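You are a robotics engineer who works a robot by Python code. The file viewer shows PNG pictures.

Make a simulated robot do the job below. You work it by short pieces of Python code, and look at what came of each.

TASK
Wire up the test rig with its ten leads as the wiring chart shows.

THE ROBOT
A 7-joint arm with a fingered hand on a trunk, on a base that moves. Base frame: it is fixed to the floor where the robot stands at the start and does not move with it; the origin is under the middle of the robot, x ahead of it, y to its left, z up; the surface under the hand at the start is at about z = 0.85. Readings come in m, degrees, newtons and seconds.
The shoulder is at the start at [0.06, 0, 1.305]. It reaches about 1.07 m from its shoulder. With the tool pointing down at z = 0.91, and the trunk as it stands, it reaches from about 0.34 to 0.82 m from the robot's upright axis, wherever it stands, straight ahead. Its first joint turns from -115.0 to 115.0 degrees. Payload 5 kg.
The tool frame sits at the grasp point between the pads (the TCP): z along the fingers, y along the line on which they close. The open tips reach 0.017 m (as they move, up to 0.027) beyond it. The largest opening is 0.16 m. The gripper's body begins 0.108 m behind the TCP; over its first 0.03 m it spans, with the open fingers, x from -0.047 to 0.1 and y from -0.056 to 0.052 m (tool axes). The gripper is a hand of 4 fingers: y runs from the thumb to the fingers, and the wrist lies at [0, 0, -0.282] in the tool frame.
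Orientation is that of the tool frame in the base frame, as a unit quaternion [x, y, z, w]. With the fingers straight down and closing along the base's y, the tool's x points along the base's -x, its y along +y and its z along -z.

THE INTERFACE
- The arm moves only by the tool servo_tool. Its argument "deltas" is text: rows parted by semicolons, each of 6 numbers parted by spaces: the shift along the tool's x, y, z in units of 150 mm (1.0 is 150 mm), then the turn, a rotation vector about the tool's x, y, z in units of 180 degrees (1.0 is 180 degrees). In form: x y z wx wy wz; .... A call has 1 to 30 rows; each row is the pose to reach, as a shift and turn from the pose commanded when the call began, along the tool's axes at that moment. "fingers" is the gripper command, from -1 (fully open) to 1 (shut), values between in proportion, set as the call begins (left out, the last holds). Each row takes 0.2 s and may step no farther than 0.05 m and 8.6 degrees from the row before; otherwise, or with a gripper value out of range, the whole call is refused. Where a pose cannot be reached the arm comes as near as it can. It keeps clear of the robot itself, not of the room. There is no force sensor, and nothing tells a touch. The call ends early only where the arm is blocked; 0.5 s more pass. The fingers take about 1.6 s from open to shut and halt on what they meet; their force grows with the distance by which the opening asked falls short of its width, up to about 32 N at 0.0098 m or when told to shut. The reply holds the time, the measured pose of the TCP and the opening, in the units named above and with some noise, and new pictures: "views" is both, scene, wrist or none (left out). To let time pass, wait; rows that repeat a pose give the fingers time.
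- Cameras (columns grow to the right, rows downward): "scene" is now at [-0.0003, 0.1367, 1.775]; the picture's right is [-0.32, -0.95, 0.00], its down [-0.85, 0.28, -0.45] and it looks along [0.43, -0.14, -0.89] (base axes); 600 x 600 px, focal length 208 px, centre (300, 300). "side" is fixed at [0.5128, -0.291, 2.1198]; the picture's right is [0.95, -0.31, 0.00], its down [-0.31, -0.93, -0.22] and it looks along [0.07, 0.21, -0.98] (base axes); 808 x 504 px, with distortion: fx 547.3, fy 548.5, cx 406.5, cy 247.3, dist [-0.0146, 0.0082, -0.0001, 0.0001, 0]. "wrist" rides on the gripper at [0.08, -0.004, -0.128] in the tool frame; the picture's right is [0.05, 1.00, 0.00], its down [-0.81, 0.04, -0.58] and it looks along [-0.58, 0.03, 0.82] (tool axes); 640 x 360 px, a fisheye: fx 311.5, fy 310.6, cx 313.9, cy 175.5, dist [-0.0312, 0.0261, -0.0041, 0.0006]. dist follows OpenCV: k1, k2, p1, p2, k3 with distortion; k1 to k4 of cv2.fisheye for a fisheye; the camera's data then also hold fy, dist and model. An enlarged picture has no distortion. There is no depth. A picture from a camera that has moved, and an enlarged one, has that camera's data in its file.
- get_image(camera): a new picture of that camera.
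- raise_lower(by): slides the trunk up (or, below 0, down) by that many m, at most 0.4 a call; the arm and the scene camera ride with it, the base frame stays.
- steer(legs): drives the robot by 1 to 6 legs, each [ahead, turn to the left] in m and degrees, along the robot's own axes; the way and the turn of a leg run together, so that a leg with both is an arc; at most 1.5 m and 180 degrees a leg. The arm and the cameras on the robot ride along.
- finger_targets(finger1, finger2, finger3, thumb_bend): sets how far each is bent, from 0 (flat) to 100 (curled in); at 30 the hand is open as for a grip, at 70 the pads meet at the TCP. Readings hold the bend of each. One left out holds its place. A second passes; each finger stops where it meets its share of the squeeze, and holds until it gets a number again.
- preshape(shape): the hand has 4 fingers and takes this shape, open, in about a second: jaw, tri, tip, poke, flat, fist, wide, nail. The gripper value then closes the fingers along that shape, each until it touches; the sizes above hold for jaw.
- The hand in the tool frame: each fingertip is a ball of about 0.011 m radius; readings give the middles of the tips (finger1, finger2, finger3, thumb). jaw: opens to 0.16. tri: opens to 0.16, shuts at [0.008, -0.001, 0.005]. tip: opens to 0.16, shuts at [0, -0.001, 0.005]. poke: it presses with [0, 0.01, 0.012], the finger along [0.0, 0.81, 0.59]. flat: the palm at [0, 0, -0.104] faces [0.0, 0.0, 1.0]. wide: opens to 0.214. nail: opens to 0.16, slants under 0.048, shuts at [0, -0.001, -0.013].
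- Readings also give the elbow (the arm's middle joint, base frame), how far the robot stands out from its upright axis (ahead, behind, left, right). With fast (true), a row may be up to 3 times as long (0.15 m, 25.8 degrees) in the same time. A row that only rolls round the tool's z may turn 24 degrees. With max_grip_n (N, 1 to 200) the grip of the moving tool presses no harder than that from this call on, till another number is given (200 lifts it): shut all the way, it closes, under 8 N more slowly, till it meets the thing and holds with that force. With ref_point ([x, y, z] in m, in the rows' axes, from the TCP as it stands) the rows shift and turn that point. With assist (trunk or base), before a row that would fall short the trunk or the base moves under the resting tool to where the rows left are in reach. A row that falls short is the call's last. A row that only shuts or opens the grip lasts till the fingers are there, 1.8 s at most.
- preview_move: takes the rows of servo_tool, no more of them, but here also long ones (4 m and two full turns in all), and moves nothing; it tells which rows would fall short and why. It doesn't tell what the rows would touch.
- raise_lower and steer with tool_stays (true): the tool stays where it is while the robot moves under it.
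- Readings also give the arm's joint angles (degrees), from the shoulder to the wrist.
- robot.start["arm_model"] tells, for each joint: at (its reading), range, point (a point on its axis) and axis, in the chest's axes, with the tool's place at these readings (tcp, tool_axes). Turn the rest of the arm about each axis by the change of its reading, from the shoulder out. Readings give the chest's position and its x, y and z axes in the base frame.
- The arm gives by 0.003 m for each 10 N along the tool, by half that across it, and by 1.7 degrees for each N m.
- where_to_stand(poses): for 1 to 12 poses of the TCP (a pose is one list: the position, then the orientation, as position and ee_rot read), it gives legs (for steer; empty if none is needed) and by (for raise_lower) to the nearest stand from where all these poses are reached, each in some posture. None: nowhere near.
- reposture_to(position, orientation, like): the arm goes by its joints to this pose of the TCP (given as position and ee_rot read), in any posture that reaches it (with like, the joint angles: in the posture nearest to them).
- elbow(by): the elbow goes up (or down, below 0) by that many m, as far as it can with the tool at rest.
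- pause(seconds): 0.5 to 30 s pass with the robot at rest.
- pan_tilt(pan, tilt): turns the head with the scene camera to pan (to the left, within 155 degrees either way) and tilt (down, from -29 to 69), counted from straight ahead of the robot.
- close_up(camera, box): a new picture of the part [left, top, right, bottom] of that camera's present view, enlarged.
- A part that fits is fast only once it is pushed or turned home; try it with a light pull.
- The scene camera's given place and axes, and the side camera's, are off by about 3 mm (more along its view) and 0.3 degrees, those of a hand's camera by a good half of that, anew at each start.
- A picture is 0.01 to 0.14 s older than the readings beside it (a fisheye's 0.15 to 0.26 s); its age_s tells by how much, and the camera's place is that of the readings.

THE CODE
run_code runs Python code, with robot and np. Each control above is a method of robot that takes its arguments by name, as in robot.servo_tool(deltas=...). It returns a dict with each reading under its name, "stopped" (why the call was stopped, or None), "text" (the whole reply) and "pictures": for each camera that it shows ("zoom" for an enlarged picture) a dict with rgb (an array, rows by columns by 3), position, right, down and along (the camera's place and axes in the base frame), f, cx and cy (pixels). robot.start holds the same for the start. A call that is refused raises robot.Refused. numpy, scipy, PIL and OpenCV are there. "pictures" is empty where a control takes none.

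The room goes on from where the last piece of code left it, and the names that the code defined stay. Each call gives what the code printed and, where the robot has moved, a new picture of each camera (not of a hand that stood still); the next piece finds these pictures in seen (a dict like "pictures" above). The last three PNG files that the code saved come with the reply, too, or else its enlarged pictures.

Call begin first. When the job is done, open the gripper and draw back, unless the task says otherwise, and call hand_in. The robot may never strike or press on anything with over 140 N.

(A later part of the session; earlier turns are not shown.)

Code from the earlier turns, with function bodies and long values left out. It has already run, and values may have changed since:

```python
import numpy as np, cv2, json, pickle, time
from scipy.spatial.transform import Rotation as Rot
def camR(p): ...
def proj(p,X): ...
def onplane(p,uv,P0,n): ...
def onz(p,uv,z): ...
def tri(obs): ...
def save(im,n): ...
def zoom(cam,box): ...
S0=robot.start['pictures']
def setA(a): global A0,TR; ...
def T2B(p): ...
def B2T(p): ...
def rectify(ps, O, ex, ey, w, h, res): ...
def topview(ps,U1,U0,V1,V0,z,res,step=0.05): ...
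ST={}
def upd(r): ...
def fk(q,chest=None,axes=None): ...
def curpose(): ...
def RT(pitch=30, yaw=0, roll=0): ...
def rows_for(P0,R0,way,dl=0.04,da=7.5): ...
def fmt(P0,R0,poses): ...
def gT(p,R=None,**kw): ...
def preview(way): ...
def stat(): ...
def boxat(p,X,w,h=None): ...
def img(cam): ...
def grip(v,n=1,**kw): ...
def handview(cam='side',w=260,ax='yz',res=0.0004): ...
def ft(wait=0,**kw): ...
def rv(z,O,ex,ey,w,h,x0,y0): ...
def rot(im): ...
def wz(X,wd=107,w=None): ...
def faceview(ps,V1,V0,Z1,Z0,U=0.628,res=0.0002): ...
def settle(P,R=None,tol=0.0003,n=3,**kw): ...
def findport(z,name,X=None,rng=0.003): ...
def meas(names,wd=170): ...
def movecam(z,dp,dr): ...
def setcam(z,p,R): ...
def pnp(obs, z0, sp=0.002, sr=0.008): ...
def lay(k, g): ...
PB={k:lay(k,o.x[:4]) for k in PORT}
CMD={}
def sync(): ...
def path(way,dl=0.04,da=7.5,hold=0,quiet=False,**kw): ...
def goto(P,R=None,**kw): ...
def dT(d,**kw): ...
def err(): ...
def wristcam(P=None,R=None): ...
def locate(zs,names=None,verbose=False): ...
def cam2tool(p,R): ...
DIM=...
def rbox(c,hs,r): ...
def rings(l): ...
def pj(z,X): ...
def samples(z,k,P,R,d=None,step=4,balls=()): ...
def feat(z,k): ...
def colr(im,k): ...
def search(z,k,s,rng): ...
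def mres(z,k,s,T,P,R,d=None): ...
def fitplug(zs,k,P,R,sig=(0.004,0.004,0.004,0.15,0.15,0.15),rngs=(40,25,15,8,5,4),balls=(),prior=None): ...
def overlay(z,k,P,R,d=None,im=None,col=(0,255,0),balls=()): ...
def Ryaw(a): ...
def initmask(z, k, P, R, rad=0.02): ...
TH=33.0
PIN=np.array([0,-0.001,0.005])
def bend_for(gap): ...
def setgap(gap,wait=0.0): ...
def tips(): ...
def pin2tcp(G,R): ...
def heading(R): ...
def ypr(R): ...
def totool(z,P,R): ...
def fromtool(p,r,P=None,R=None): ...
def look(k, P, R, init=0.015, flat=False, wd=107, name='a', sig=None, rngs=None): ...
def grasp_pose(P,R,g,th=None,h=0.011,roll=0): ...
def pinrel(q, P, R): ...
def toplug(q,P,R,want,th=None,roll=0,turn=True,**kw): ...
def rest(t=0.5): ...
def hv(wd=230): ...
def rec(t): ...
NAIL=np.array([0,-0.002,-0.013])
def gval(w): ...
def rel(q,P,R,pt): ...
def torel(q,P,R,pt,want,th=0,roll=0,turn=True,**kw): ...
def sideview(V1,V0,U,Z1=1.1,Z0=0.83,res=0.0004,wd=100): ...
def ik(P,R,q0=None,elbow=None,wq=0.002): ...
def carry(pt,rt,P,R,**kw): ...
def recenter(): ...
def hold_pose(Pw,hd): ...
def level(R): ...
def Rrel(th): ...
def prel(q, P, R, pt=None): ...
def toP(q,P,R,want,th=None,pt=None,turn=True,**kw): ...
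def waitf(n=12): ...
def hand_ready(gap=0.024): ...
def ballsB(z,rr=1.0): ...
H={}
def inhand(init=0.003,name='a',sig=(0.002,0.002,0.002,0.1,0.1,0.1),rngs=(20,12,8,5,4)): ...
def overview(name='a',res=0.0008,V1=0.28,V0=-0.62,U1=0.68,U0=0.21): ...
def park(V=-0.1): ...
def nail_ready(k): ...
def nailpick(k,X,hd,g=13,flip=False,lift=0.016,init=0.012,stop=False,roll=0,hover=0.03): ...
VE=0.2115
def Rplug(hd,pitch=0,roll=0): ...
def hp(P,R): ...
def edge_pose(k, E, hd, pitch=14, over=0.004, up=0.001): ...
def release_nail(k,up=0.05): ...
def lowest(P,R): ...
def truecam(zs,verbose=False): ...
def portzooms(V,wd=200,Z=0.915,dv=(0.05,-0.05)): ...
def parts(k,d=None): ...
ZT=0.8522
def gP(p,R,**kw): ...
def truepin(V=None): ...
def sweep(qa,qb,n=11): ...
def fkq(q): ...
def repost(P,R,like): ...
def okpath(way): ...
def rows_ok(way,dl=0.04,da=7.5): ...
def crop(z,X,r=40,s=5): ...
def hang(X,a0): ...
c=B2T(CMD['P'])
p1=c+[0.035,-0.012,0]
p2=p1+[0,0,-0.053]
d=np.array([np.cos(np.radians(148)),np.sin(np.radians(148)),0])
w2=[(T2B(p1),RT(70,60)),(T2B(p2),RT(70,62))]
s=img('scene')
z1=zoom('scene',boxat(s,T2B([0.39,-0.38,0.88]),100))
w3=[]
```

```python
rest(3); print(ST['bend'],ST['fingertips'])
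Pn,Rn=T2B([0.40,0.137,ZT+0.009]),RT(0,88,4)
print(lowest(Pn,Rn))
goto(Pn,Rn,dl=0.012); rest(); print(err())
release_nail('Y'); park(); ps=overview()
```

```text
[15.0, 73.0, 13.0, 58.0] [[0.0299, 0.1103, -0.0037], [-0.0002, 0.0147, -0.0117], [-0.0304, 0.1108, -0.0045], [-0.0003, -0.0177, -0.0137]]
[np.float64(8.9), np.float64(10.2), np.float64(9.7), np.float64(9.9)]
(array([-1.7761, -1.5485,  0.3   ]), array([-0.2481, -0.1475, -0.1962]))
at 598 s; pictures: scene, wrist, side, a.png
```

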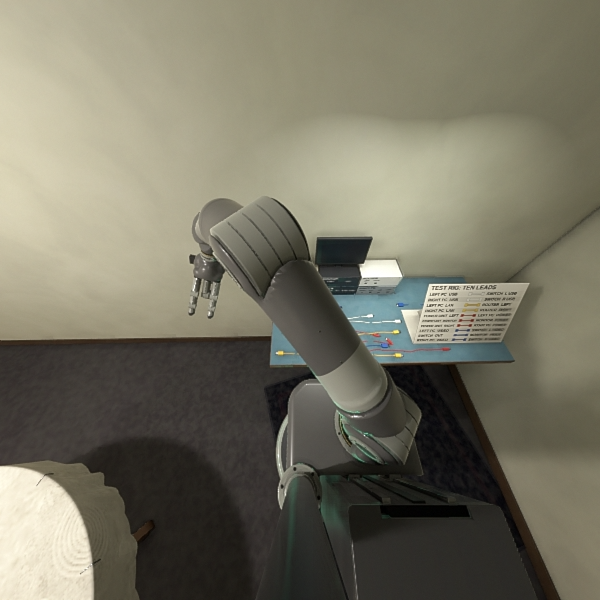

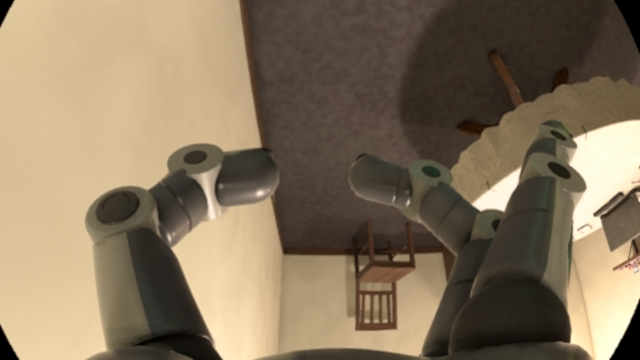

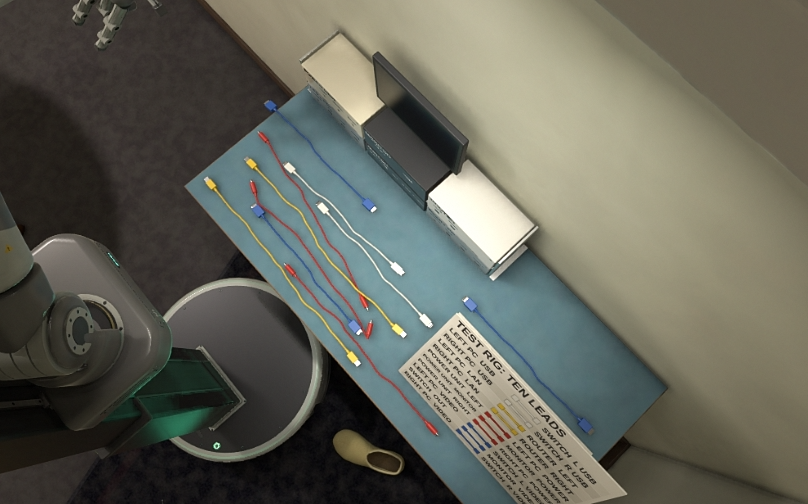

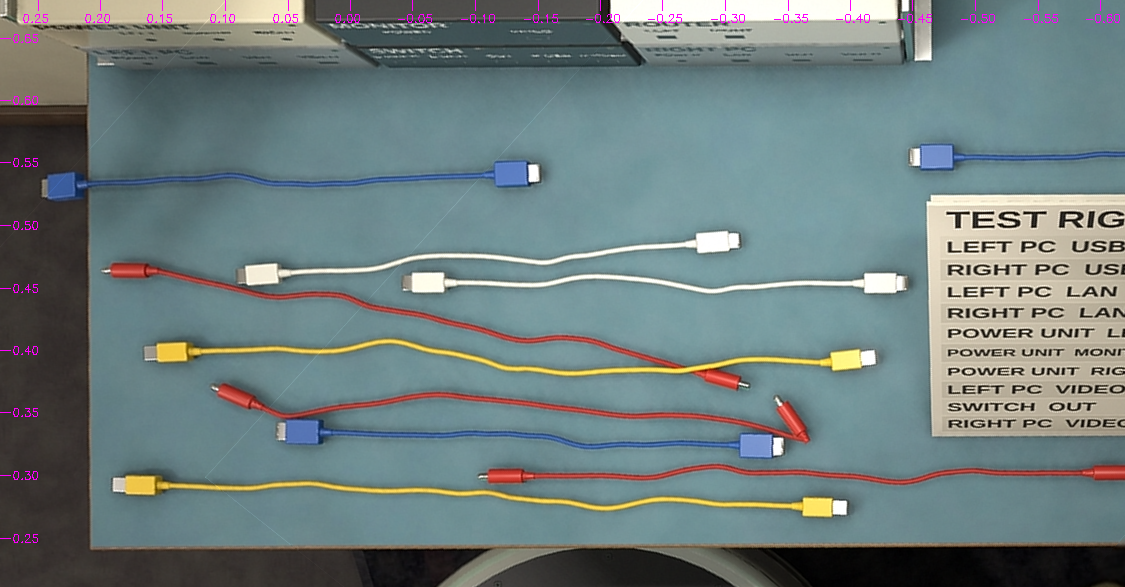

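```python
lib20=r'''
def regrasp(k,P,R,g=20,up=2.5,th=None,force=18,init=0.015,ready=True,sig=(0.006,0.006,0.006,0.2,0.3,0.2),close=True,extra=0.009):
    th=TH if th is None else th; W=DIM[k]['W']/1000
    if ready: hand_ready(W+0.012)
    recenter()
    lv=(lambda R: level(R)) if k=='R' else (lambda R: R)
    Rn=level(R)@Rrel(th); G=P+R@[-g/1000,0,0]+[0,0,0.03]
    path([(G-Rn@PIN+[0,0,0.04],Rn),(G-Rn@PIN,Rn)]); rest(); recenter()
    P,R,q=look(k,P,R,init=init,sig=sig); R=lv(R); print(prel(q,P,R))
    if q['inl']<0.6: raise RuntimeError('bad fit')
    toP(q,P,R,[-g,0,up+13],th=th,dl=0.015); rest()
    P,R,q=look(k,P,R,init=0.004); R=lv(R); print(prel(q,P,R),lowest(CMD['P']-[0,0,0.013],CMD['R']))
    toP(q,P,R,[-g,0,up],th=th,dl=0.008); rest()
    P,R,q=look(k,P,R,init=0.004); R=lv(R); e=prel(q,P,R); print(e)
    if np.abs(e[0]-[-g,0,up]).max()>1.0:
        toP(q,P,R,[-g,0,up],turn=False); rest(); P,R,q=look(k,P,R,init=0.004); R=lv(R); print(prel(q,P,R))
    H['k']=k; H['pt'],H['rt']=totool(q['z'],P,R); H['im0']=q['im']
    if close: pinch(force,extra)
def pinch(force=18,extra=0.009):
    k=H['k']; W=DIM[k]['W']/1000
    upd(robot.servo_tool(deltas='0 0 0 0 0 0',max_grip_n=force))
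    setgap(W+0.002); setgap(W-extra,0.5); waitf(); print(ST['bend'],tips())
    q=inhand(init=0.005); save(np.hstack([H['im0'],q['im']]),'a')
'''
open('lib20.py','w').write(lib20); exec(lib20)
regrasp('B',T2B([0.534,0.243,0.850]),Rplug(92.6,15,3))
```

```text
hand [0.0, 62.0, 100.0, 62.0] (array([0.0001, 0.0265, 0.0061]), array([-0.0002, -0.0291,  0.0028]))
plug B T [0.5342 0.2438 0.849 ] ypr [92.7 14.6  4. ] inl 1.00 n 267 sd [0.15 0.04 0.08 0.14 0.11 0.09]
(array([-28.0468,   1.3634,  29.4595]), array([-0. , 32.4, -4.1]))
plug B T [0.5339 0.2438 0.8489] ypr [92.7 14.4  4. ] inl 0.92 n 239 sd [0.15 0.03 0.07 0.13 0.1  0.08]
(array([-20.8971,   0.2046,  15.4462]), array([ 0. , 32.8, -0.1])) [np.float64(9.7), None, None, None]
plug B T [0.5336 0.2435 0.849 ] ypr [92.7 14.3  4. ] inl 0.93 n 198 sd [0.16 0.04 0.06 0.12 0.1  0.09]
(array([-20.223 ,  -0.4496,   4.1832]), array([ 0.1, 33.2, -0. ]))
plug B T [0.5337 0.2422 0.8499] ypr [92.7 14.3  4.1] inl 0.92 n 197 sd [0.16 0.04 0.06 0.12 0.1  0.09]
(array([-19.1502,   0.2382,   1.9899]), array([ 0.1, 33.1, -0.1]))
[0.0, 65.0, 100.0, 69.0] (array([-0.0006,  0.0196,  0.0082]), array([ 0.0001, -0.0193,  0.0063]))
plug B T [0.533  0.2428 0.8477] ypr [88.5 17.4  2. ] inl 0.83 n 129 sd [0.31 0.05 0.12 0.13 0.14 0.13]
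   in hand [-20.2212  -2.0297   2.9364] [ 4.3 36.1  0.8] t 617.9
at 618 s; pictures: scene, wrist, side, a.png
```

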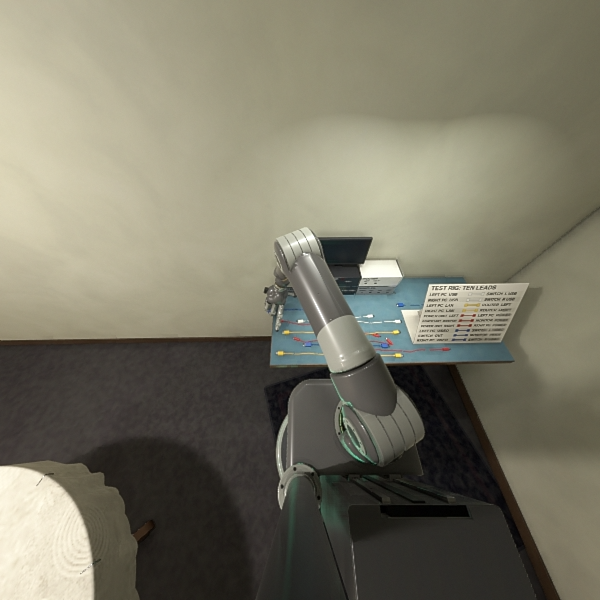

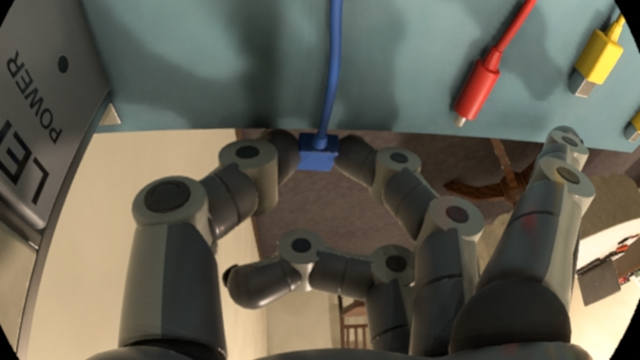

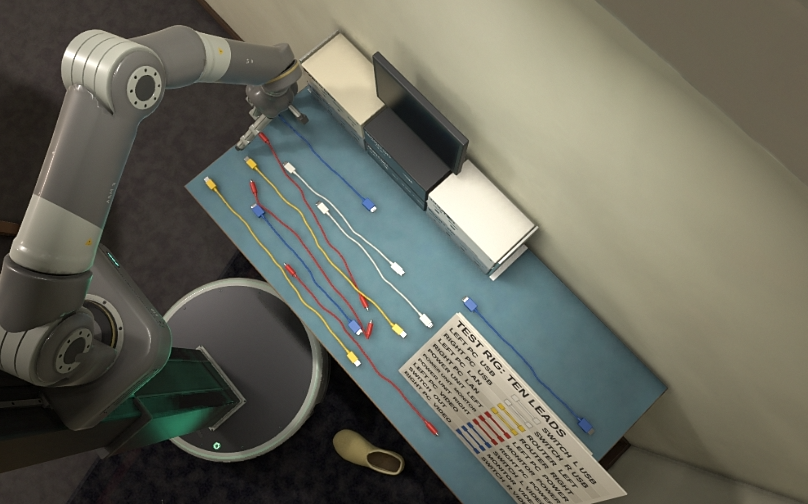

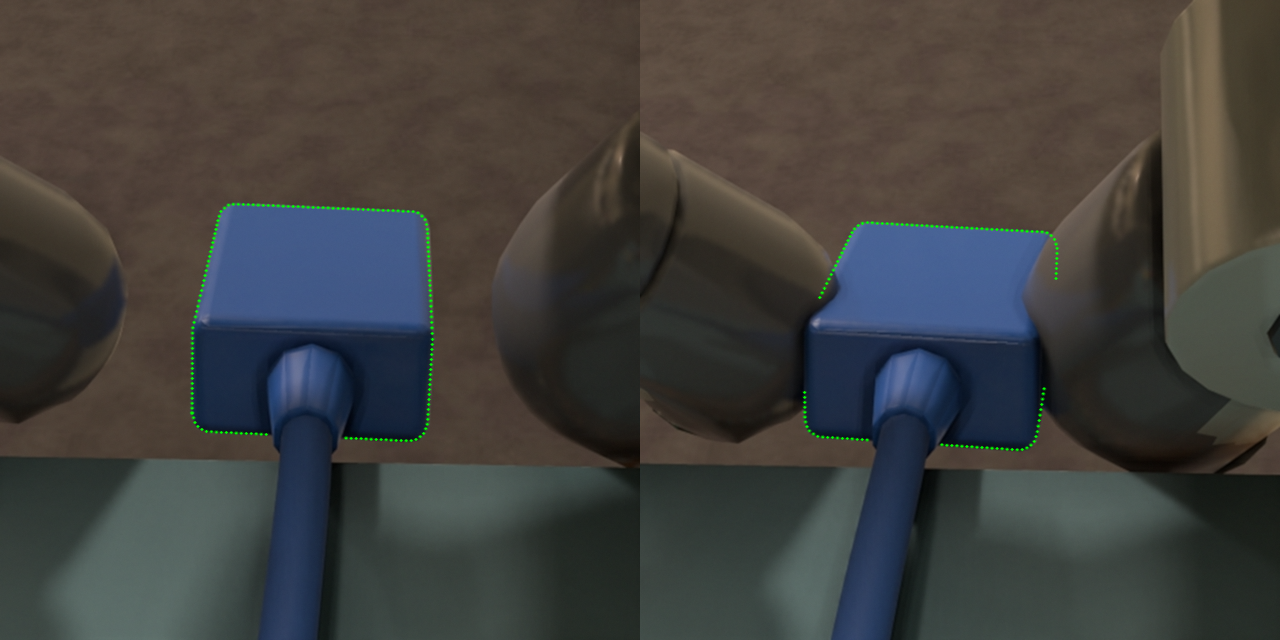

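```python
zsd=zoom('side',[390,300,640,504])
X,e=tri([(zsd,(263,32)),(z1,(511,21))]); print('chart TL',B2T(X),e)
X,e=tri([(zsd,(114,174)),(z1,(416,377))]); print('chart BL',B2T(X),e)
print('base back left',B2T(onz(z1,(343,174),ZT)))
sc=S0['scene']; 
print('monitor top right',B2T(tri([(S0['side'],(466,143)),(sc,(262,206))])[0]),'top left',B2T(tri([(S0['side'],(374,57)),(sc,(208.5,237))])[0]))
Pn,Rn=hp(PB['RPC_VIDEO']-TR[:,0]*0.0,Ryaw(0)); 
for el in ([0.15,-0.36,1.5],[0.2,-0.2,1.58]):
    qq,e,el=ik(Pn,Rn,[62,54,38,112,-142,10,0],elbow=T2B(el)); p,r,pts=fk(qq,np.array(ST['chest position']),ST['chest axes']); print(qq.round(),[B2T(x).round(3) for x in pts[3:]])
```

```text
chart TL [ 0.4859 -0.4669  1.1135] [0.00015046561981143933, 0.0001504656198113375]
chart BL [ 0.3321 -0.4661  0.8542] [2.1077807437066157e-05, 2.107780743698677e-05]
base back left [ 0.5249 -0.4653  0.8522]
monitor top right [ 0.6985 -0.2539  1.1873] top left [ 0.6955 -0.0056  1.1862]
[  59.   69.   29.   90. -136.   -5.   -8.] [array([ 0.193, -0.387,  1.416]), array([ 0.285, -0.421,  1.328]), array([ 0.44 , -0.427,  1.111]), array([ 0.481, -0.423,  1.054])]
[ 37.  64.  -0.  90. -79. -28. -33.] [array([ 0.275, -0.297,  1.446]), array([ 0.347, -0.353,  1.35 ]), array([ 0.44 , -0.427,  1.111]), array([ 0.481, -0.423,  1.054])]
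at 618 s; pictures: 795_zoom.png
```

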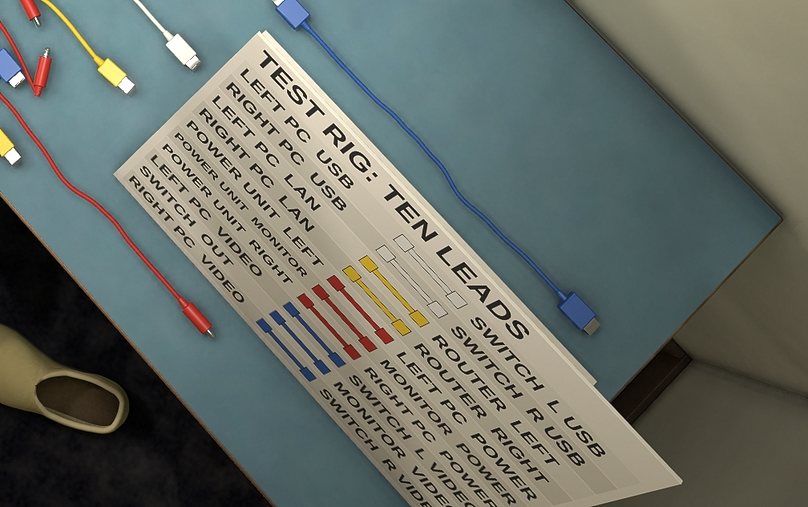

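```python
lib21=r'''
OFF={'yaw':0,'roll':0}
def Roff(): return Rot.from_euler('ZX',[OFF['yaw'],OFF['roll']],degrees=True).as_matrix()
def toP(q,P,R,want,th=None,pt=None,turn=True,**kw):
    pt=PIN if pt is None else pt
    z=q['z']; Pt,Rt=cam2tool(z['position'],camR(z))
    G=CMD['P']+CMD['R']@pt+(P+R@np.array(want,float)/1000-(Pt+Rt@pt)); Rn=CMD['R']
    if turn: Rn=R@Roff()@Rrel(TH if th is None else th)@Rt.T@CMD['R']
    return goto(G-Rn@pt,Rn,hold=1,**kw)
def pinch(force=18,extra=0.009):
    k=H['k']; W=DIM[k]['W']/1000
    upd(robot.servo_tool(deltas='0 0 0 0 0 0',max_grip_n=force))
    setgap(W+0.002); b=bend_for(W-extra)
    ft(0.5,finger2=b+0.5,thumb_bend=b-0.7); waitf(); print(ST['bend'],tips())
    q=inhand(init=0.005); save(np.hstack([H['im0'],q['im']]),'a')
'''
open('lib21.py','w').write(lib21); exec(lib21)
setgap(0.032); waitf(); dT([0,0,0.03],dl=0.015); rest()
OFF.update(yaw=-8,roll=-2)
regrasp('B',H['P'],H['R'],ready=False,th=34,up=2)
```

```text
plug B T [0.5321 0.2439 0.8475] ypr [88.3 15.8 -2.7] inl 0.98 n 261 sd [0.15 0.03 0.08 0.14 0.1  0.08]
(array([-29.885 ,  -2.1247,  28.6528]), array([ 0.3, 32.2,  2.8]))
plug B T [0.5325 0.2438 0.848 ] ypr [88.4 15.6 -2.7] inl 1.00 n 259 sd [0.15 0.02 0.07 0.12 0.09 0.08]
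(array([-19.4806,  -0.2071,  15.22  ]), array([-8.1, 34. , -2. ])) [np.float64(-12.4), None, None, None]
plug B T [0.5319 0.2439 0.8486] ypr [88.3 15.6 -2.7] inl 1.00 n 214 sd [0.15 0.02 0.06 0.12 0.1  0.07]
(array([-19.8195,  -0.3402,   5.4291]), array([-8.1, 33.8, -1.1]))
plug B T [0.5314 0.2437 0.8492] ypr [88.4 15.6 -2.6] inl 1.00 n 213 sd [0.15 0.02 0.06 0.12 0.1  0.07]
(array([-19.5967,  -0.2455,   4.7411]), array([-8.1, 33.8, -1. ]))
[0.0, 67.0, 100.0, 66.0] (array([0.0006, 0.016 , 0.0069]), array([-0.0009, -0.0242,  0.0049]))
plug B T [0.5358 0.244  0.8489] ypr [82.5 15.4 -0.3] inl 0.83 n 168 sd [0.19 0.04 0.07 0.12 0.11 0.09]
   in hand [-20.5786   2.664    3.409 ] [-1.9 34.  -5. ] t 631.0
at 631 s; pictures: scene, wrist, side, a.png
```

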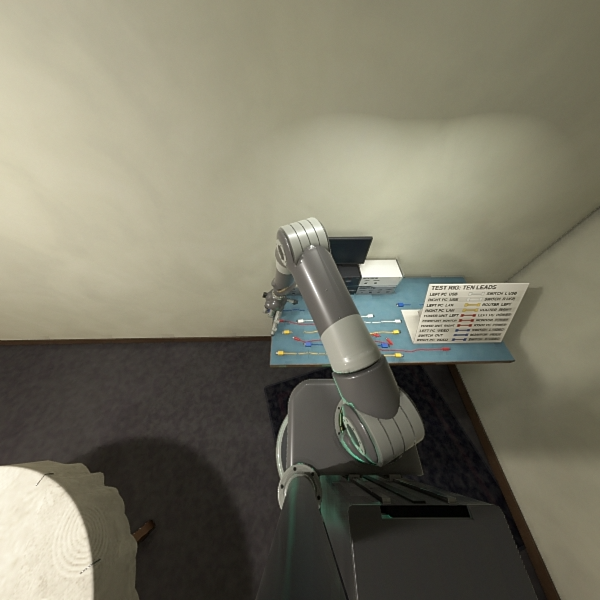

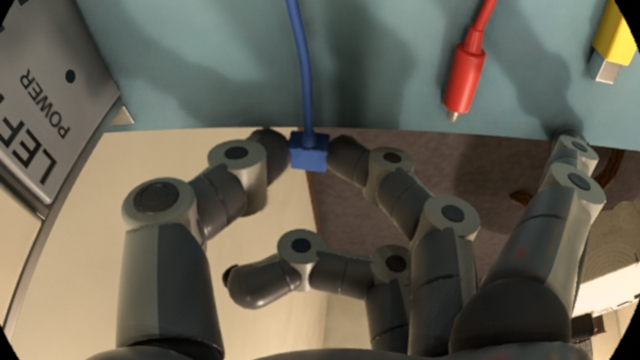

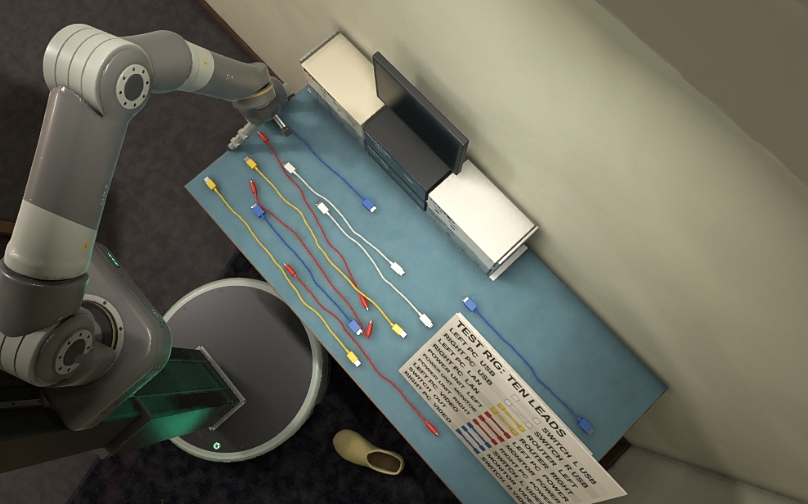

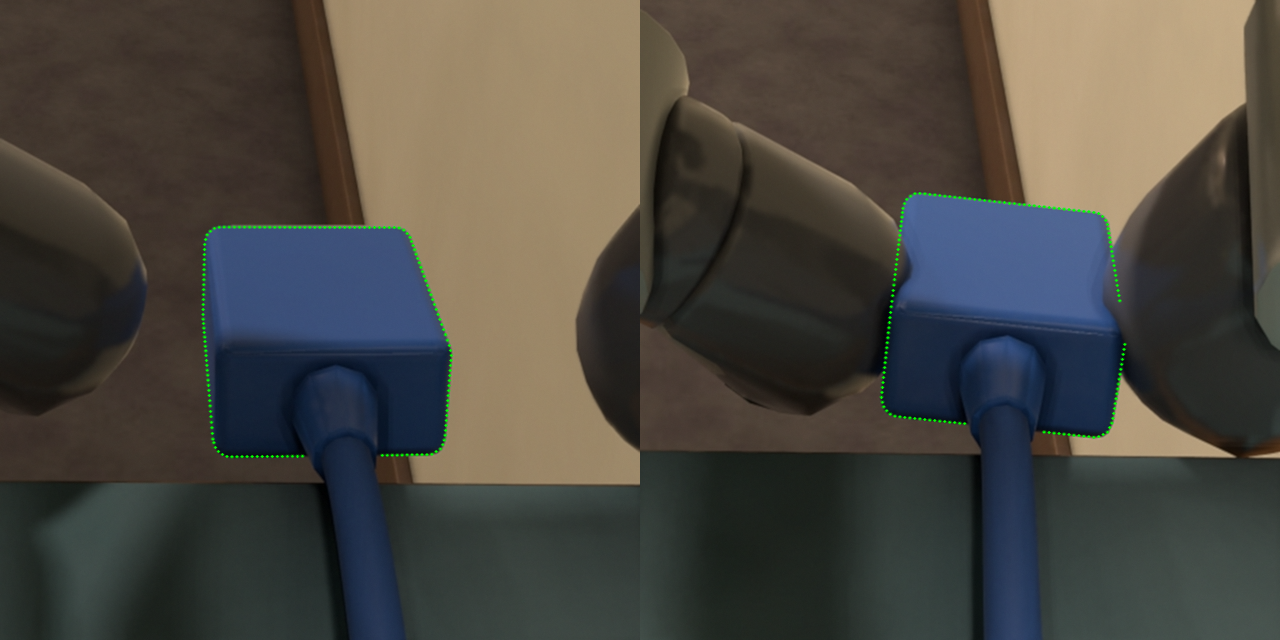

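```python
dT([0,0,0.012],dl=0.006); ft(0.5,finger2=68.7,thumb_bend=68.3,finger1=0); waitf(); print(ST['bend'],ST['fingertips']); inhand()
recenter()
def pp(u,v,z,hd,pitch=0): return hp(T2B([u,v,z]),Rplug(hd,pitch))
w1=[pp(0.53,0.26,0.89,88),pp(0.53,0.32,0.90,90)]
w2=[pp(0.50,0.30,0.93,70),pp(0.49,0.15,0.95,30),pp(0.51,-0.05,0.95,0),pp(0.55,-0.2,0.93,-10),pp(0.585,-0.33,0.91,-5)]
print(okpath(w1+w2))
path(w1,dl=0.012,da=4); path(w2,dl=0.02,da=5); rest(); stat(); print(B2T(ST['elbow'])); inhand()
```

```text
[2.0, 63.0, 100.0, 68.0] [[0.0303, 0.1237, -0.0138], [0.0001, 0.0232, 0.0091], [-0.0296, -0.0249, -0.0523], [-0.0001, -0.0146, 0.004]]
plug B T [0.5311 0.2431 0.8574] ypr [87.4 15.  -8.8] inl 0.39 n 58 sd [1.85 0.14 0.7  0.32 0.83 0.62]
   in hand [-20.1692   0.0343   2.3416] [-6.8 32.6  4. ] t 634.0
True
T pos [ 0.5645 -0.3261  0.9173] z [ 0.5416 -0.0506 -0.8391] y [0.2031 0.9765 0.0722] w 0.1291 bend [1.0, 63.0, 100.0, 68.0] q [22.9, 53.3, -6.1, 109.6, -42.5, -24.6, -45.6] t 646.4
[ 0.2884 -0.2127  1.5078]
plug B T [ 0.5873 -0.3276  0.9114] ypr [-13.3   0.4  -2.4] inl 0.65 n 95 sd [1.65 0.22 0.64 0.38 0.72 0.67]
   in hand [-17.868   -5.2046   1.4541] [ 1.7 33.2  6.4] t 646.4
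at 646 s; pictures: scene, wrist, side, a.png
```

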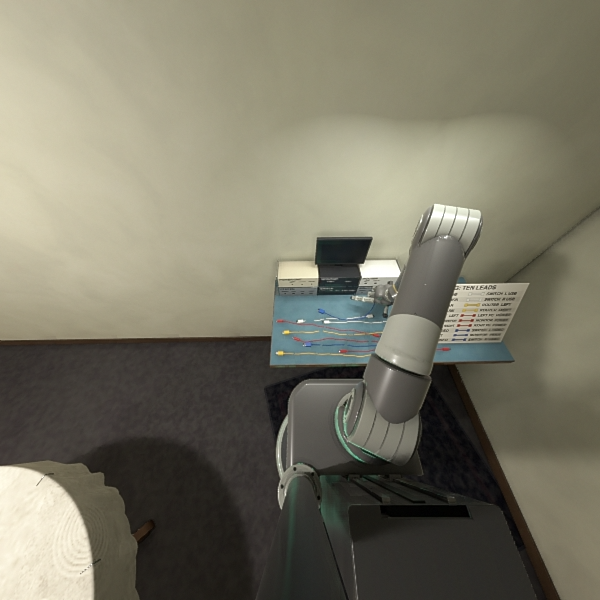

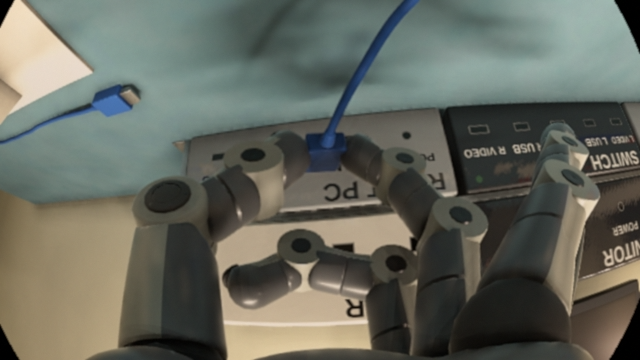

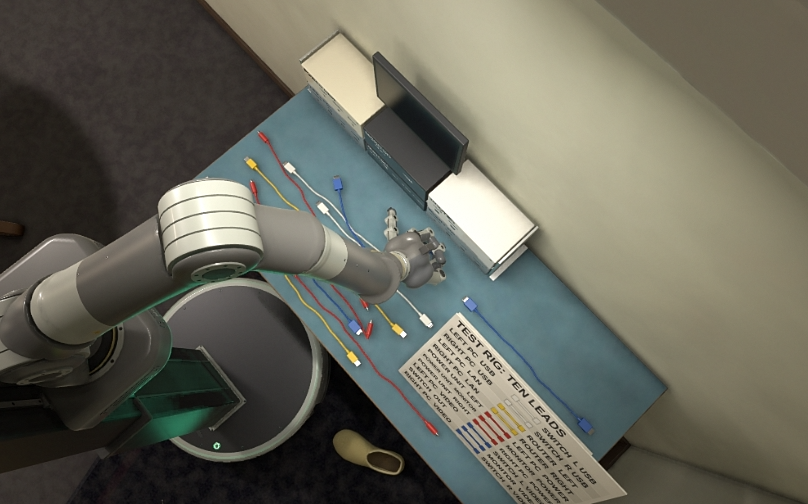

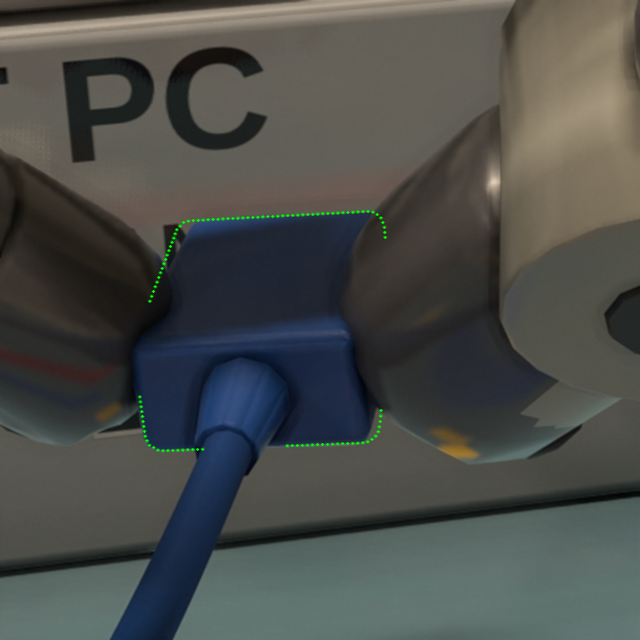

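```python
lib22=r'''
def cimg(z,k):
    if 'C'+k not in z:
        im=cv2.GaussianBlur(z['rgb'].astype(np.float32),(0,0),1.1); R,G,B=im[...,0],im[...,1],im[...,2]
        if k=='B': c=(B-R)/(B+R+24)*130
        elif k=='Y': c=(R+G-2*B)/(R+G+2*B+40)*110
        elif k=='R': c=(R-G)/(R+G+24)*110
        else: c=np.log(R-0.25*G+25)*60
        z['C'+k]=c
    return z['C'+k]
def search(z,k,s,rng):
    im=feat(z,k); ts=np.arange(-rng-1,rng+1.01,0.5)
    xy=(s['U'][:,None,:]+ts[None,:,None]*s['N'][:,None,:]).astype(np.float32)
    pr=cv2.remap(im,xy[...,0],xy[...,1],cv2.INTER_LINEAR,borderMode=cv2.BORDER_REPLICATE)
    pc=cv2.remap(cimg(z,k),xy[...,0],xy[...,1],cv2.INTER_LINEAR,borderMode=cv2.BORDER_REPLICATE)
    g=(pr[:,:-4]-pr[:,4:])/2; tt=ts[2:-2]
    gb=0.5*np.maximum((pc[:,:-4]-pc[:,4:])/2,0)+0.5*np.maximum(colr(g,k),0); gt=np.linalg.norm(g,axis=2)/1.7
    G=np.where((s['j']==0)[:,None],gb,gt); Gw=G*np.exp(-0.5*(tt/(rng*0.8))**2)
    i=Gw[:,1:-1].argmax(1)+1; r=np.arange(len(i)); a,b,c=G[r,i-1],G[r,i],G[r,i+1]
    d=tt[i]+0.5*np.clip((a-c)/(2*(a-2*b+c)-1e-6),-1,1)
    w=np.clip((b-0.8)/2.5,0,1)*np.where(s['j']==0,1,0.5)
    return s['U']+d[:,None]*s['N'],w
def score(z,k,P,R,balls):
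    s=samples(z,k,P,R,balls=balls); T,w=search(z,k,s,3); r=((T-s['U'])*s['N']).sum(1)
    return float((w*np.exp(-0.5*(r/1.0)**2)).sum())
def ballsB(z,rr=1.0):
    P,R=cam2tool(z['position'],camR(z)); a,b=tips()
    return [(P+R@a,0.0088*rr),(P+R@b,0.0105*rr)]
def inhand(init=0.003,name='a',sig=(0.0015,0.003,0.002,0.15,0.1,0.15),multi=0,z=None,quiet=False):
    k=H['k']; P,R=fromtool(H['pt'],H['rt'])
    if z is None: z=wz(P-R[:,0]*0.012,107)
    P,R=fromtool(H['pt'],H['rt'],*cam2tool(z['position'],camR(z))); b=ballsB(z); prior=(P.copy(),R.copy())
    starts=[(P,R)]
    if init: starts.append((initmask(z,k,P,R,init),R))
    rs=np.random.RandomState(0); best=None
    for i in range(len(starts)+multi):
        if i<len(starts): P1,R1=starts[i]
        else:
            P0,R0=best[1:3]; R1=R0@Rot.from_rotvec(rs.randn(3)*[0.05*(k!='R'),0.03,0.06]).as_matrix(); P1=P0+(R0-R1)@[-0.018,0,0]+R0@(rs.randn(3)*[0.0005,0.0006,0.0003])
        P1,R1,q=fitplug([z],k,P1,R1,sig=sig,balls=b,rngs=(18,10,6,4,3),prior=prior); sc=score(z,k,P1,R1,b)
        if best is None or sc>best[0]: best=(sc,P1,R1,q)
    sc,P,R,q=best
    if k=='R': R=level(R)
    q['z']=z; q['im']=rot(overlay(z,k,P,R,balls=b))
    if name: save(q['im'],name)
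    H['pt'],H['rt']=totool(z,P,R); H['q']=q; H['P'],H['R']=P,R
    if not quiet: print('   in hand',*prel(q,P,R),'inl %.2f sc %d'%(q['inl'],sc),'sd',q['sd'].round(2),'T',B2T(P),ypr(R).round(1))
    return q
'''
open('lib22.py','w').write(lib22); exec(lib22)
ims=[inhand(multi=5)['im']]
for tb in (67.3,66.3,65.5):
    ft(0,thumb_bend=tb); a=tips(); ft(0.5,finger2=69.5); print(tb,a,tips(),ST['bend'])
    q=inhand(multi=3,init=0.005)
ims.append(q['im']); save(np.hstack(ims),'a')
```

```text
in hand [-19.7963  -5.8557   2.4939] [ 5.8 32.5  8.3] inl 0.81 sc 102 sd [0.37 0.09 0.14 0.18 0.19 0.16] T [ 0.5893 -0.329   0.9105] [-17.4  -0.6  -4.3]
67.3 (array([0.0001, 0.0232, 0.0091]), array([ 0.    , -0.0183,  0.0033])) (array([0.0011, 0.0121, 0.0057]), array([ 0.    , -0.0183,  0.0033])) [0.0, 69.0, 100.0, 67.0]
   in hand [-19.2291  -9.1805   1.7669] [10.1 34.4  5.2] inl 0.06 sc 7 sd [1.43 2.14 1.57 5.56 4.21 5.74] T [ 0.5899 -0.327   0.9107] [-21.6   1.5  -1.4]
66.3 (array([0.0011, 0.0121, 0.0057]), array([ 0.0003, -0.0201,  0.0039])) (array([0.0011, 0.0121, 0.0057]), array([ 0.0003, -0.0201,  0.0039])) [0.0, 69.0, 100.0, 66.0]
   in hand [-19.5987  -9.5846   0.4661] [ 8.1 36.9  9.1] inl 0.07 sc 9 sd [1.42 2.09 0.73 5.22 1.76 5.48] T [ 0.5902 -0.326   0.9107] [-19.4   3.4  -5.6]
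65.5 (array([0.0011, 0.0121, 0.0057]), array([ 0.0004, -0.0229,  0.0043])) (array([0.0011, 0.0121, 0.0057]), array([ 0.0004, -0.0229,  0.0043])) [0.0, 69.0, 100.0, 65.0]
   in hand [-19.8475  -9.5616   0.7655] [ 6.3 37.5  7.6] inl 0.07 sc 9 sd [1.44 2.22 1.53 5.7  3.97 5.57] T [ 0.5903 -0.3254  0.9103] [-17.6   4.4  -4. ]
at 654 s; pictures: scene, wrist, side, a.png
```

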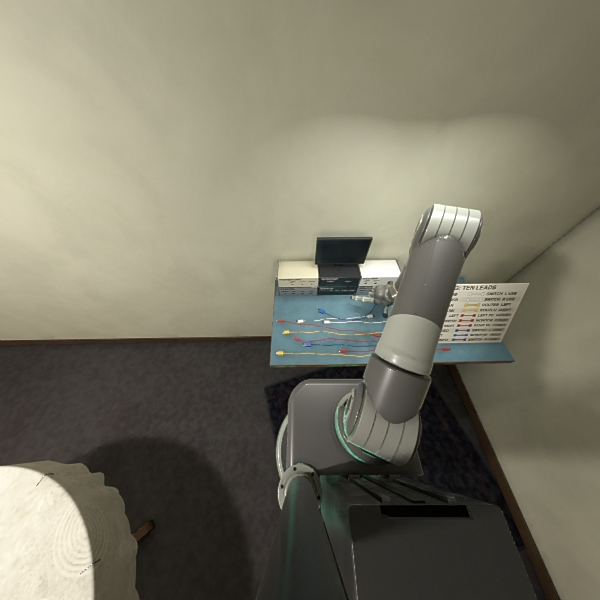

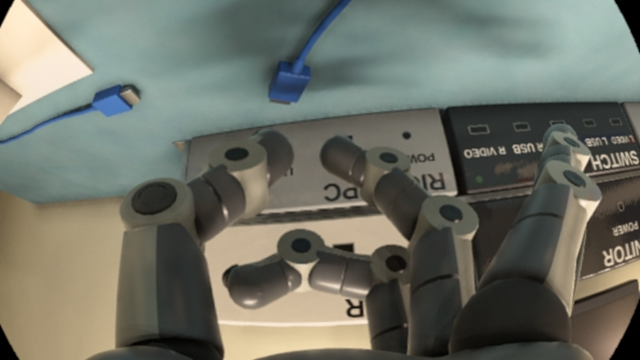

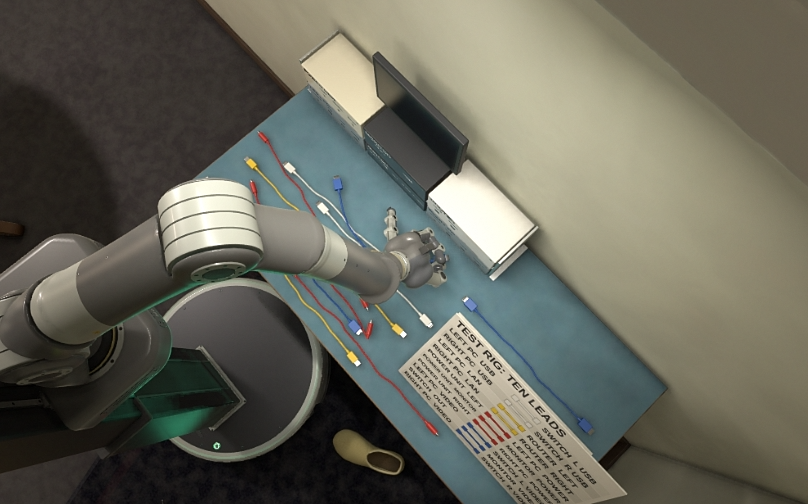

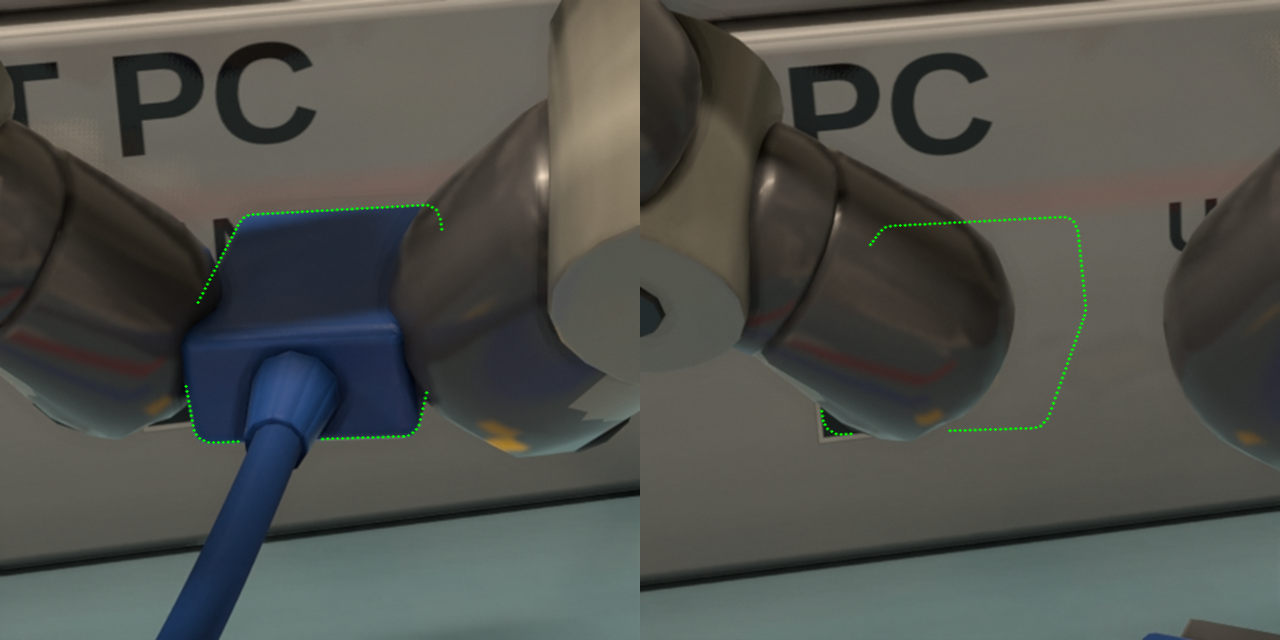

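```python
s=seen['side']
print('wrist right extent',B2T(onz(s,(399,286),1.16)),B2T(onz(s,(385,302),1.16)),B2T(fk(ST['joint angles'],np.array(ST['chest position']),ST['chest axes'])[2][5]))
save(zoom('side',[300,200,500,340]),'b')
recenter(); dT([-0.02,0,0.1]); gT([0.48,0.05,1.08],RT(20,40)); stat(); park(); stat(); ps=overview()
```

```text
wrist right extent [ 0.4348 -0.3617  1.16  ] [ 0.3976 -0.366   1.16  ] [ 0.4126 -0.3126  1.1449]
T pos [0.4805 0.0481 1.0804] z [ 0.2637  0.2196 -0.9393] y [-0.6434  0.7655 -0.0016] w 0.1386 bend [0.0, 69.0, 100.0, 65.0] q [-17.5, 22.4, -9.1, 125.8, -130.6, -23.0, 24.7] t 657.0
T pos [0.4497 0.4197 1.15  ] z [ 0.2621  0.2192 -0.9398] y [-0.6422  0.7665 -0.0003] w 0.1386 bend [0.0, 69.0, 100.0, 65.0] q [-71.8, 36.8, -31.6, 93.6, -142.1, -42.2, 89.4] t 659.6
at 660 s; pictures: scene, wrist, side, b.png, a.png
```

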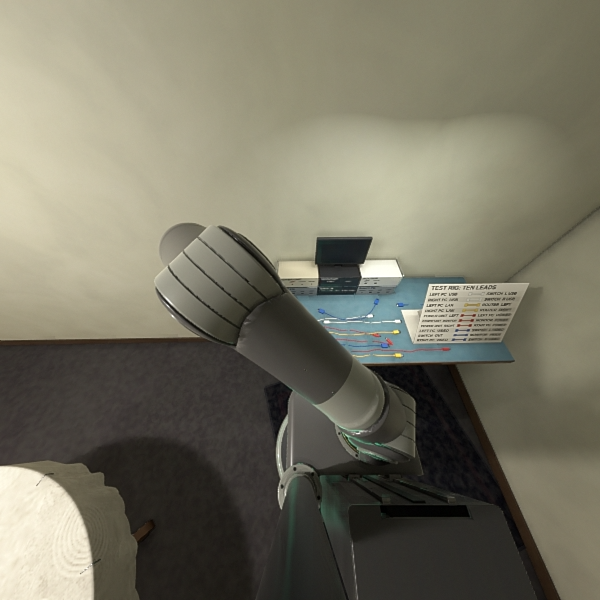

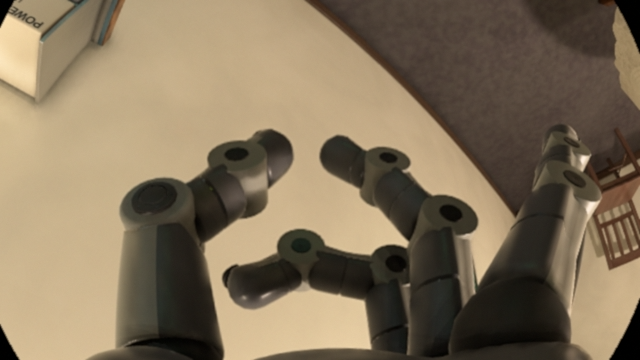

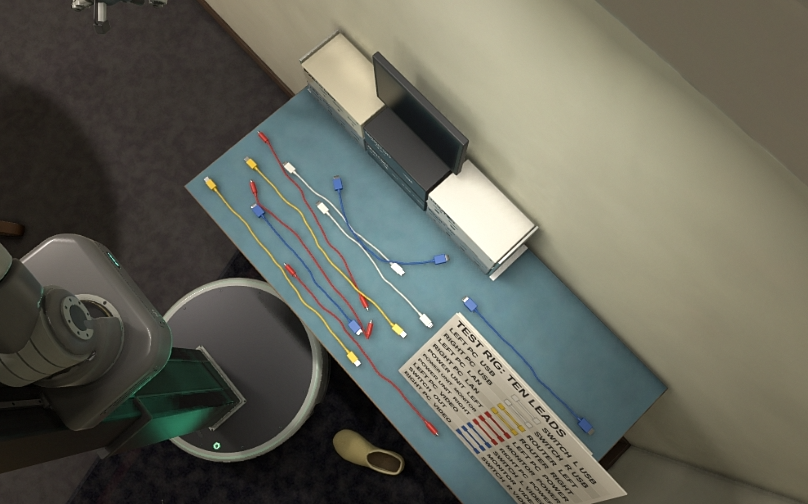

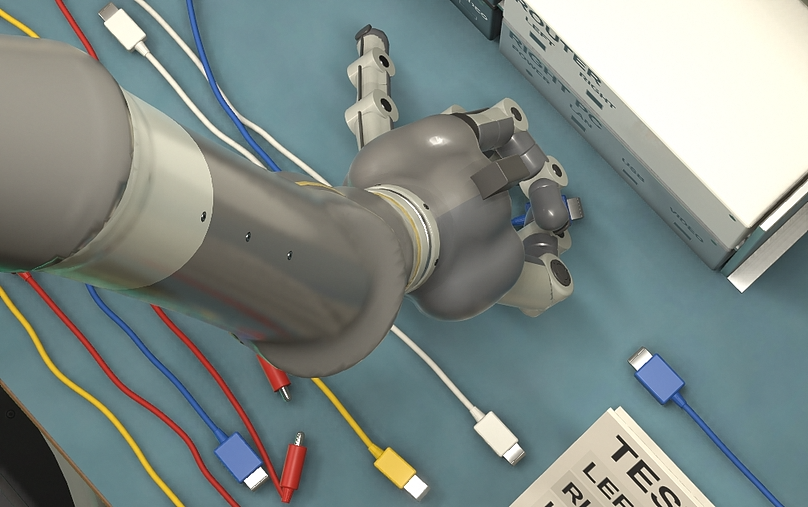

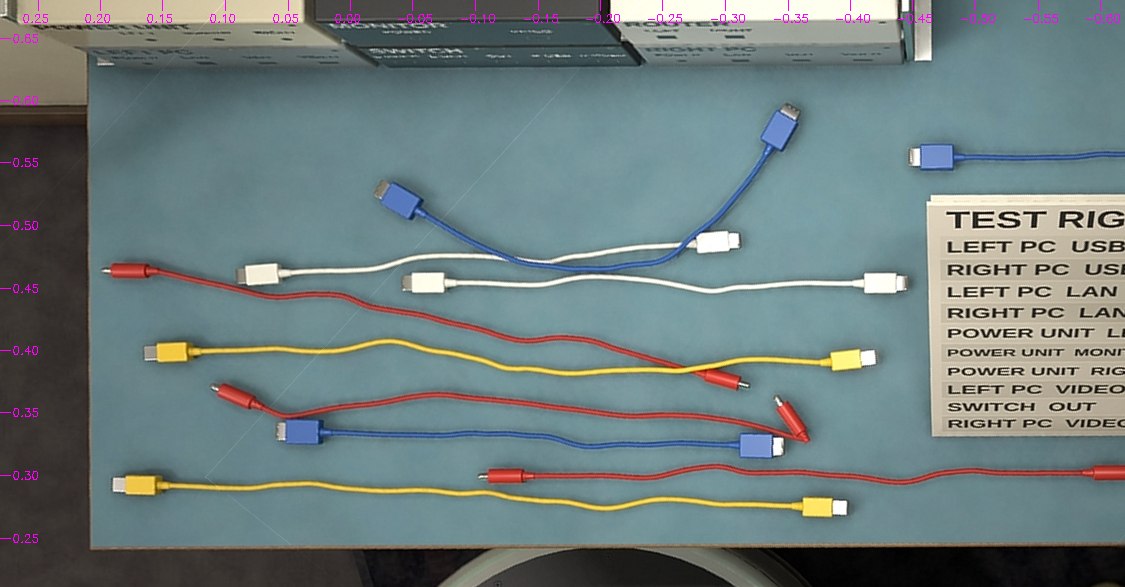

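```python
lib23=r'''
def nailpick(k,X,hd,g=13,flip=False,lift=0.032,init=0.012,stop=False,roll=2,hover=0.03,press=9.8,z0=None):
    z0=ZT if z0 is None else z0
    P=T2B([X[0],X[1],z0+DIM[k]['H']/2000]); R=Ryaw(hd); fl=180 if flip else 0
    Rh=RT(0,hd+fl,roll); G=P-R[:,0]*g/1000; G[2]=z0+0.012+hover
    recenter(); path([(G-Rh@NAIL+[0,0,0.04],Rh),(G-Rh@NAIL,Rh)]); rest(); recenter()
    P,R,q=look(k,P,R,flat=True,init=init)
    if q['inl']<0.6: raise RuntimeError('bad fit')
    def to(h,turn):
        d=(np.array([-g,0,h-DIM[k]['H']/2])-rel(q,P,R,NAIL))/1000; hd=heading(R)
        Gn=CMD['P']+CMD['R']@NAIL+Ryaw(hd)@d; Rn=CMD['R']
        if turn: Rn=RT(0,hd+fl,roll)@cam2tool(q['z']['position'],camR(q['z']))[1].T@CMD['R']
        goto(Gn-Rn@NAIL,Rn,hold=1,dl=0.012); rest()
    to(DIM[k]['H']+13,True); P,R,q=look(k,P,R,flat=True,init=0.004); print(rel(q,P,R,NAIL))
    if stop: return P,R,q
    to(14,False); P,R,q=look(k,P,R,flat=True,init=0.004)
    to(press,False); P,R,q=look(k,P,R,flat=True,init=0.004); e=rel(q,P,R,NAIL); print(e,'h',e[2]+DIM[k]['H']/2,ST['bend']); im0=q['im']
    H['k']=k; H['pt'],H['rt']=totool(q['z'],P,R)
    P0,R0=CMD['P'],CMD['R']; poses=[(P0,R0)]*2+rows_for(P0,R0,[(P0+[0,0,lift],R0)],0.008)
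    upd(robot.servo_tool(deltas=fmt(P0,R0,poses),fingers=gval(max(0.002,DIM[k]['W']/1000-0.011)),max_grip_n=8)); CMD['P']=poses[-1][0]
    rest(1); ft(0.5,finger1=0,finger3=0)
    q=inhand(init=0.008,sig=(0.002,0.002,0.002,0.15,0.15,0.15)); print(rel(q,H['P'],H['R'],NAIL),ST['bend'],tips())
    save(np.hstack([im0,q['im']]),'a')
def safe_roll(P,R,G,marg=2.0):
    # roll the hand about the point G till the idle fingers clear the table
    for i in range(25):
        l=[x for j,x in enumerate(lowest(P,R)) if x is not None and j in(0,2)]
        if not l or min(l)>=marg: break
        ax=np.cross(R[:,1],[0,0,1.]); ax/=np.linalg.norm(ax); Q=Rot.from_rotvec(ax*np.radians(0.5)).as_matrix()
        P=G+Q@(P-G); R=Q@R
    if i: print('rolled by',i*0.5)
    return P,R
def place_edge(k,U,pitch=14,via=()):
    Pe,Re=edge_pose(k,(U,VE),90,pitch)
    a=hp(Pe+T2B([0,0,0.04]),Rplug(90,0)); b=safe_roll(*hp(Pe,Re),Pe-Re[:,0]*0.013,3)
    path(list(via)+[a],dl=0.015,da=4); rest(); recenter()
    path([(b[0]+[0,0,0.012],b[1])],dl=0.01,da=4); rest(); recenter()
    path([b],dl=0.006); rest(); print(err())
    release_nail(k); rest()
    return look(k,Pe,Re,init=0.015,sig=(0.006,0.006,0.006,0.2,0.3,0.2))
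'''
open('lib23.py','w').write(lib23); exec(lib23)
nail_ready('B'); gT([0.5,0.0,1.03],RT(0,62)); stat()
nailpick('B',(0.527,-0.029),62); stat()
```

```text
T pos [ 0.5005 -0.0022  1.031 ] z [ 0.0044 -0.0006 -1.    ] y [-0.884   0.4674 -0.0042] w 0.0313 bend [2.0, 68.0, 1.0, 53.0] q [-30.1, 38.3, -26.1, 108.8, -142.5, -44.7, 27.2] t 669.2
plug B T [ 0.5284 -0.0292  0.8592] ypr [59.   0.6 -0. ] inl 0.99 n 307 sd [0.08 0.02 0.11 0.21 0.28 0.07]
plug B T [ 0.5288 -0.03    0.8584] ypr [58.8  0.8 -0.3] inl 0.98 n 301 sd [0.06 0.02 0.08 0.19 0.19 0.06]
[-12.6522   0.8999  19.1254]
plug B T [ 0.5285 -0.0287  0.8579] ypr [58.8  0.4 -0.2] inl 0.85 n 274 sd [0.06 0.02 0.07 0.17 0.23 0.06]
plug B T [ 0.5297 -0.0286  0.8591] ypr [58.8 -0.  -0.2] inl 0.83 n 272 sd [0.06 0.02 0.06 0.17 0.23 0.06]
[-13.6592  -0.22     4.8621] h 10.287116274498063 [2.0, 68.0, 1.0, 53.0]
   in hand [-13.9893   0.922  -12.3862] [0.8 0.2 3.6] inl 0.71 sc 182 sd [0.1  0.03 0.1  0.22 0.31 0.09] T [ 0.5278 -0.027   0.8873] [58.2  0.2 -1.3]
[-14.0108  -1.0838   5.5837] [13.0, 72.0, 13.0, 57.0] (array([-0.0001,  0.0181, -0.0128]), array([-0.0003, -0.02  , -0.0141]))
T pos [ 0.5185 -0.0381  0.881 ] z [-0.0332  0.019  -0.9993] y [-0.8555  0.5164  0.0382] w 0.1202 bend [13.0, 72.0, 13.0, 57.0] q [-18.4, 57.6, -18.0, 99.4, -137.0, -35.4, 17.3] t 680.2
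at 680 s; pictures: scene, wrist, side, a.png
```

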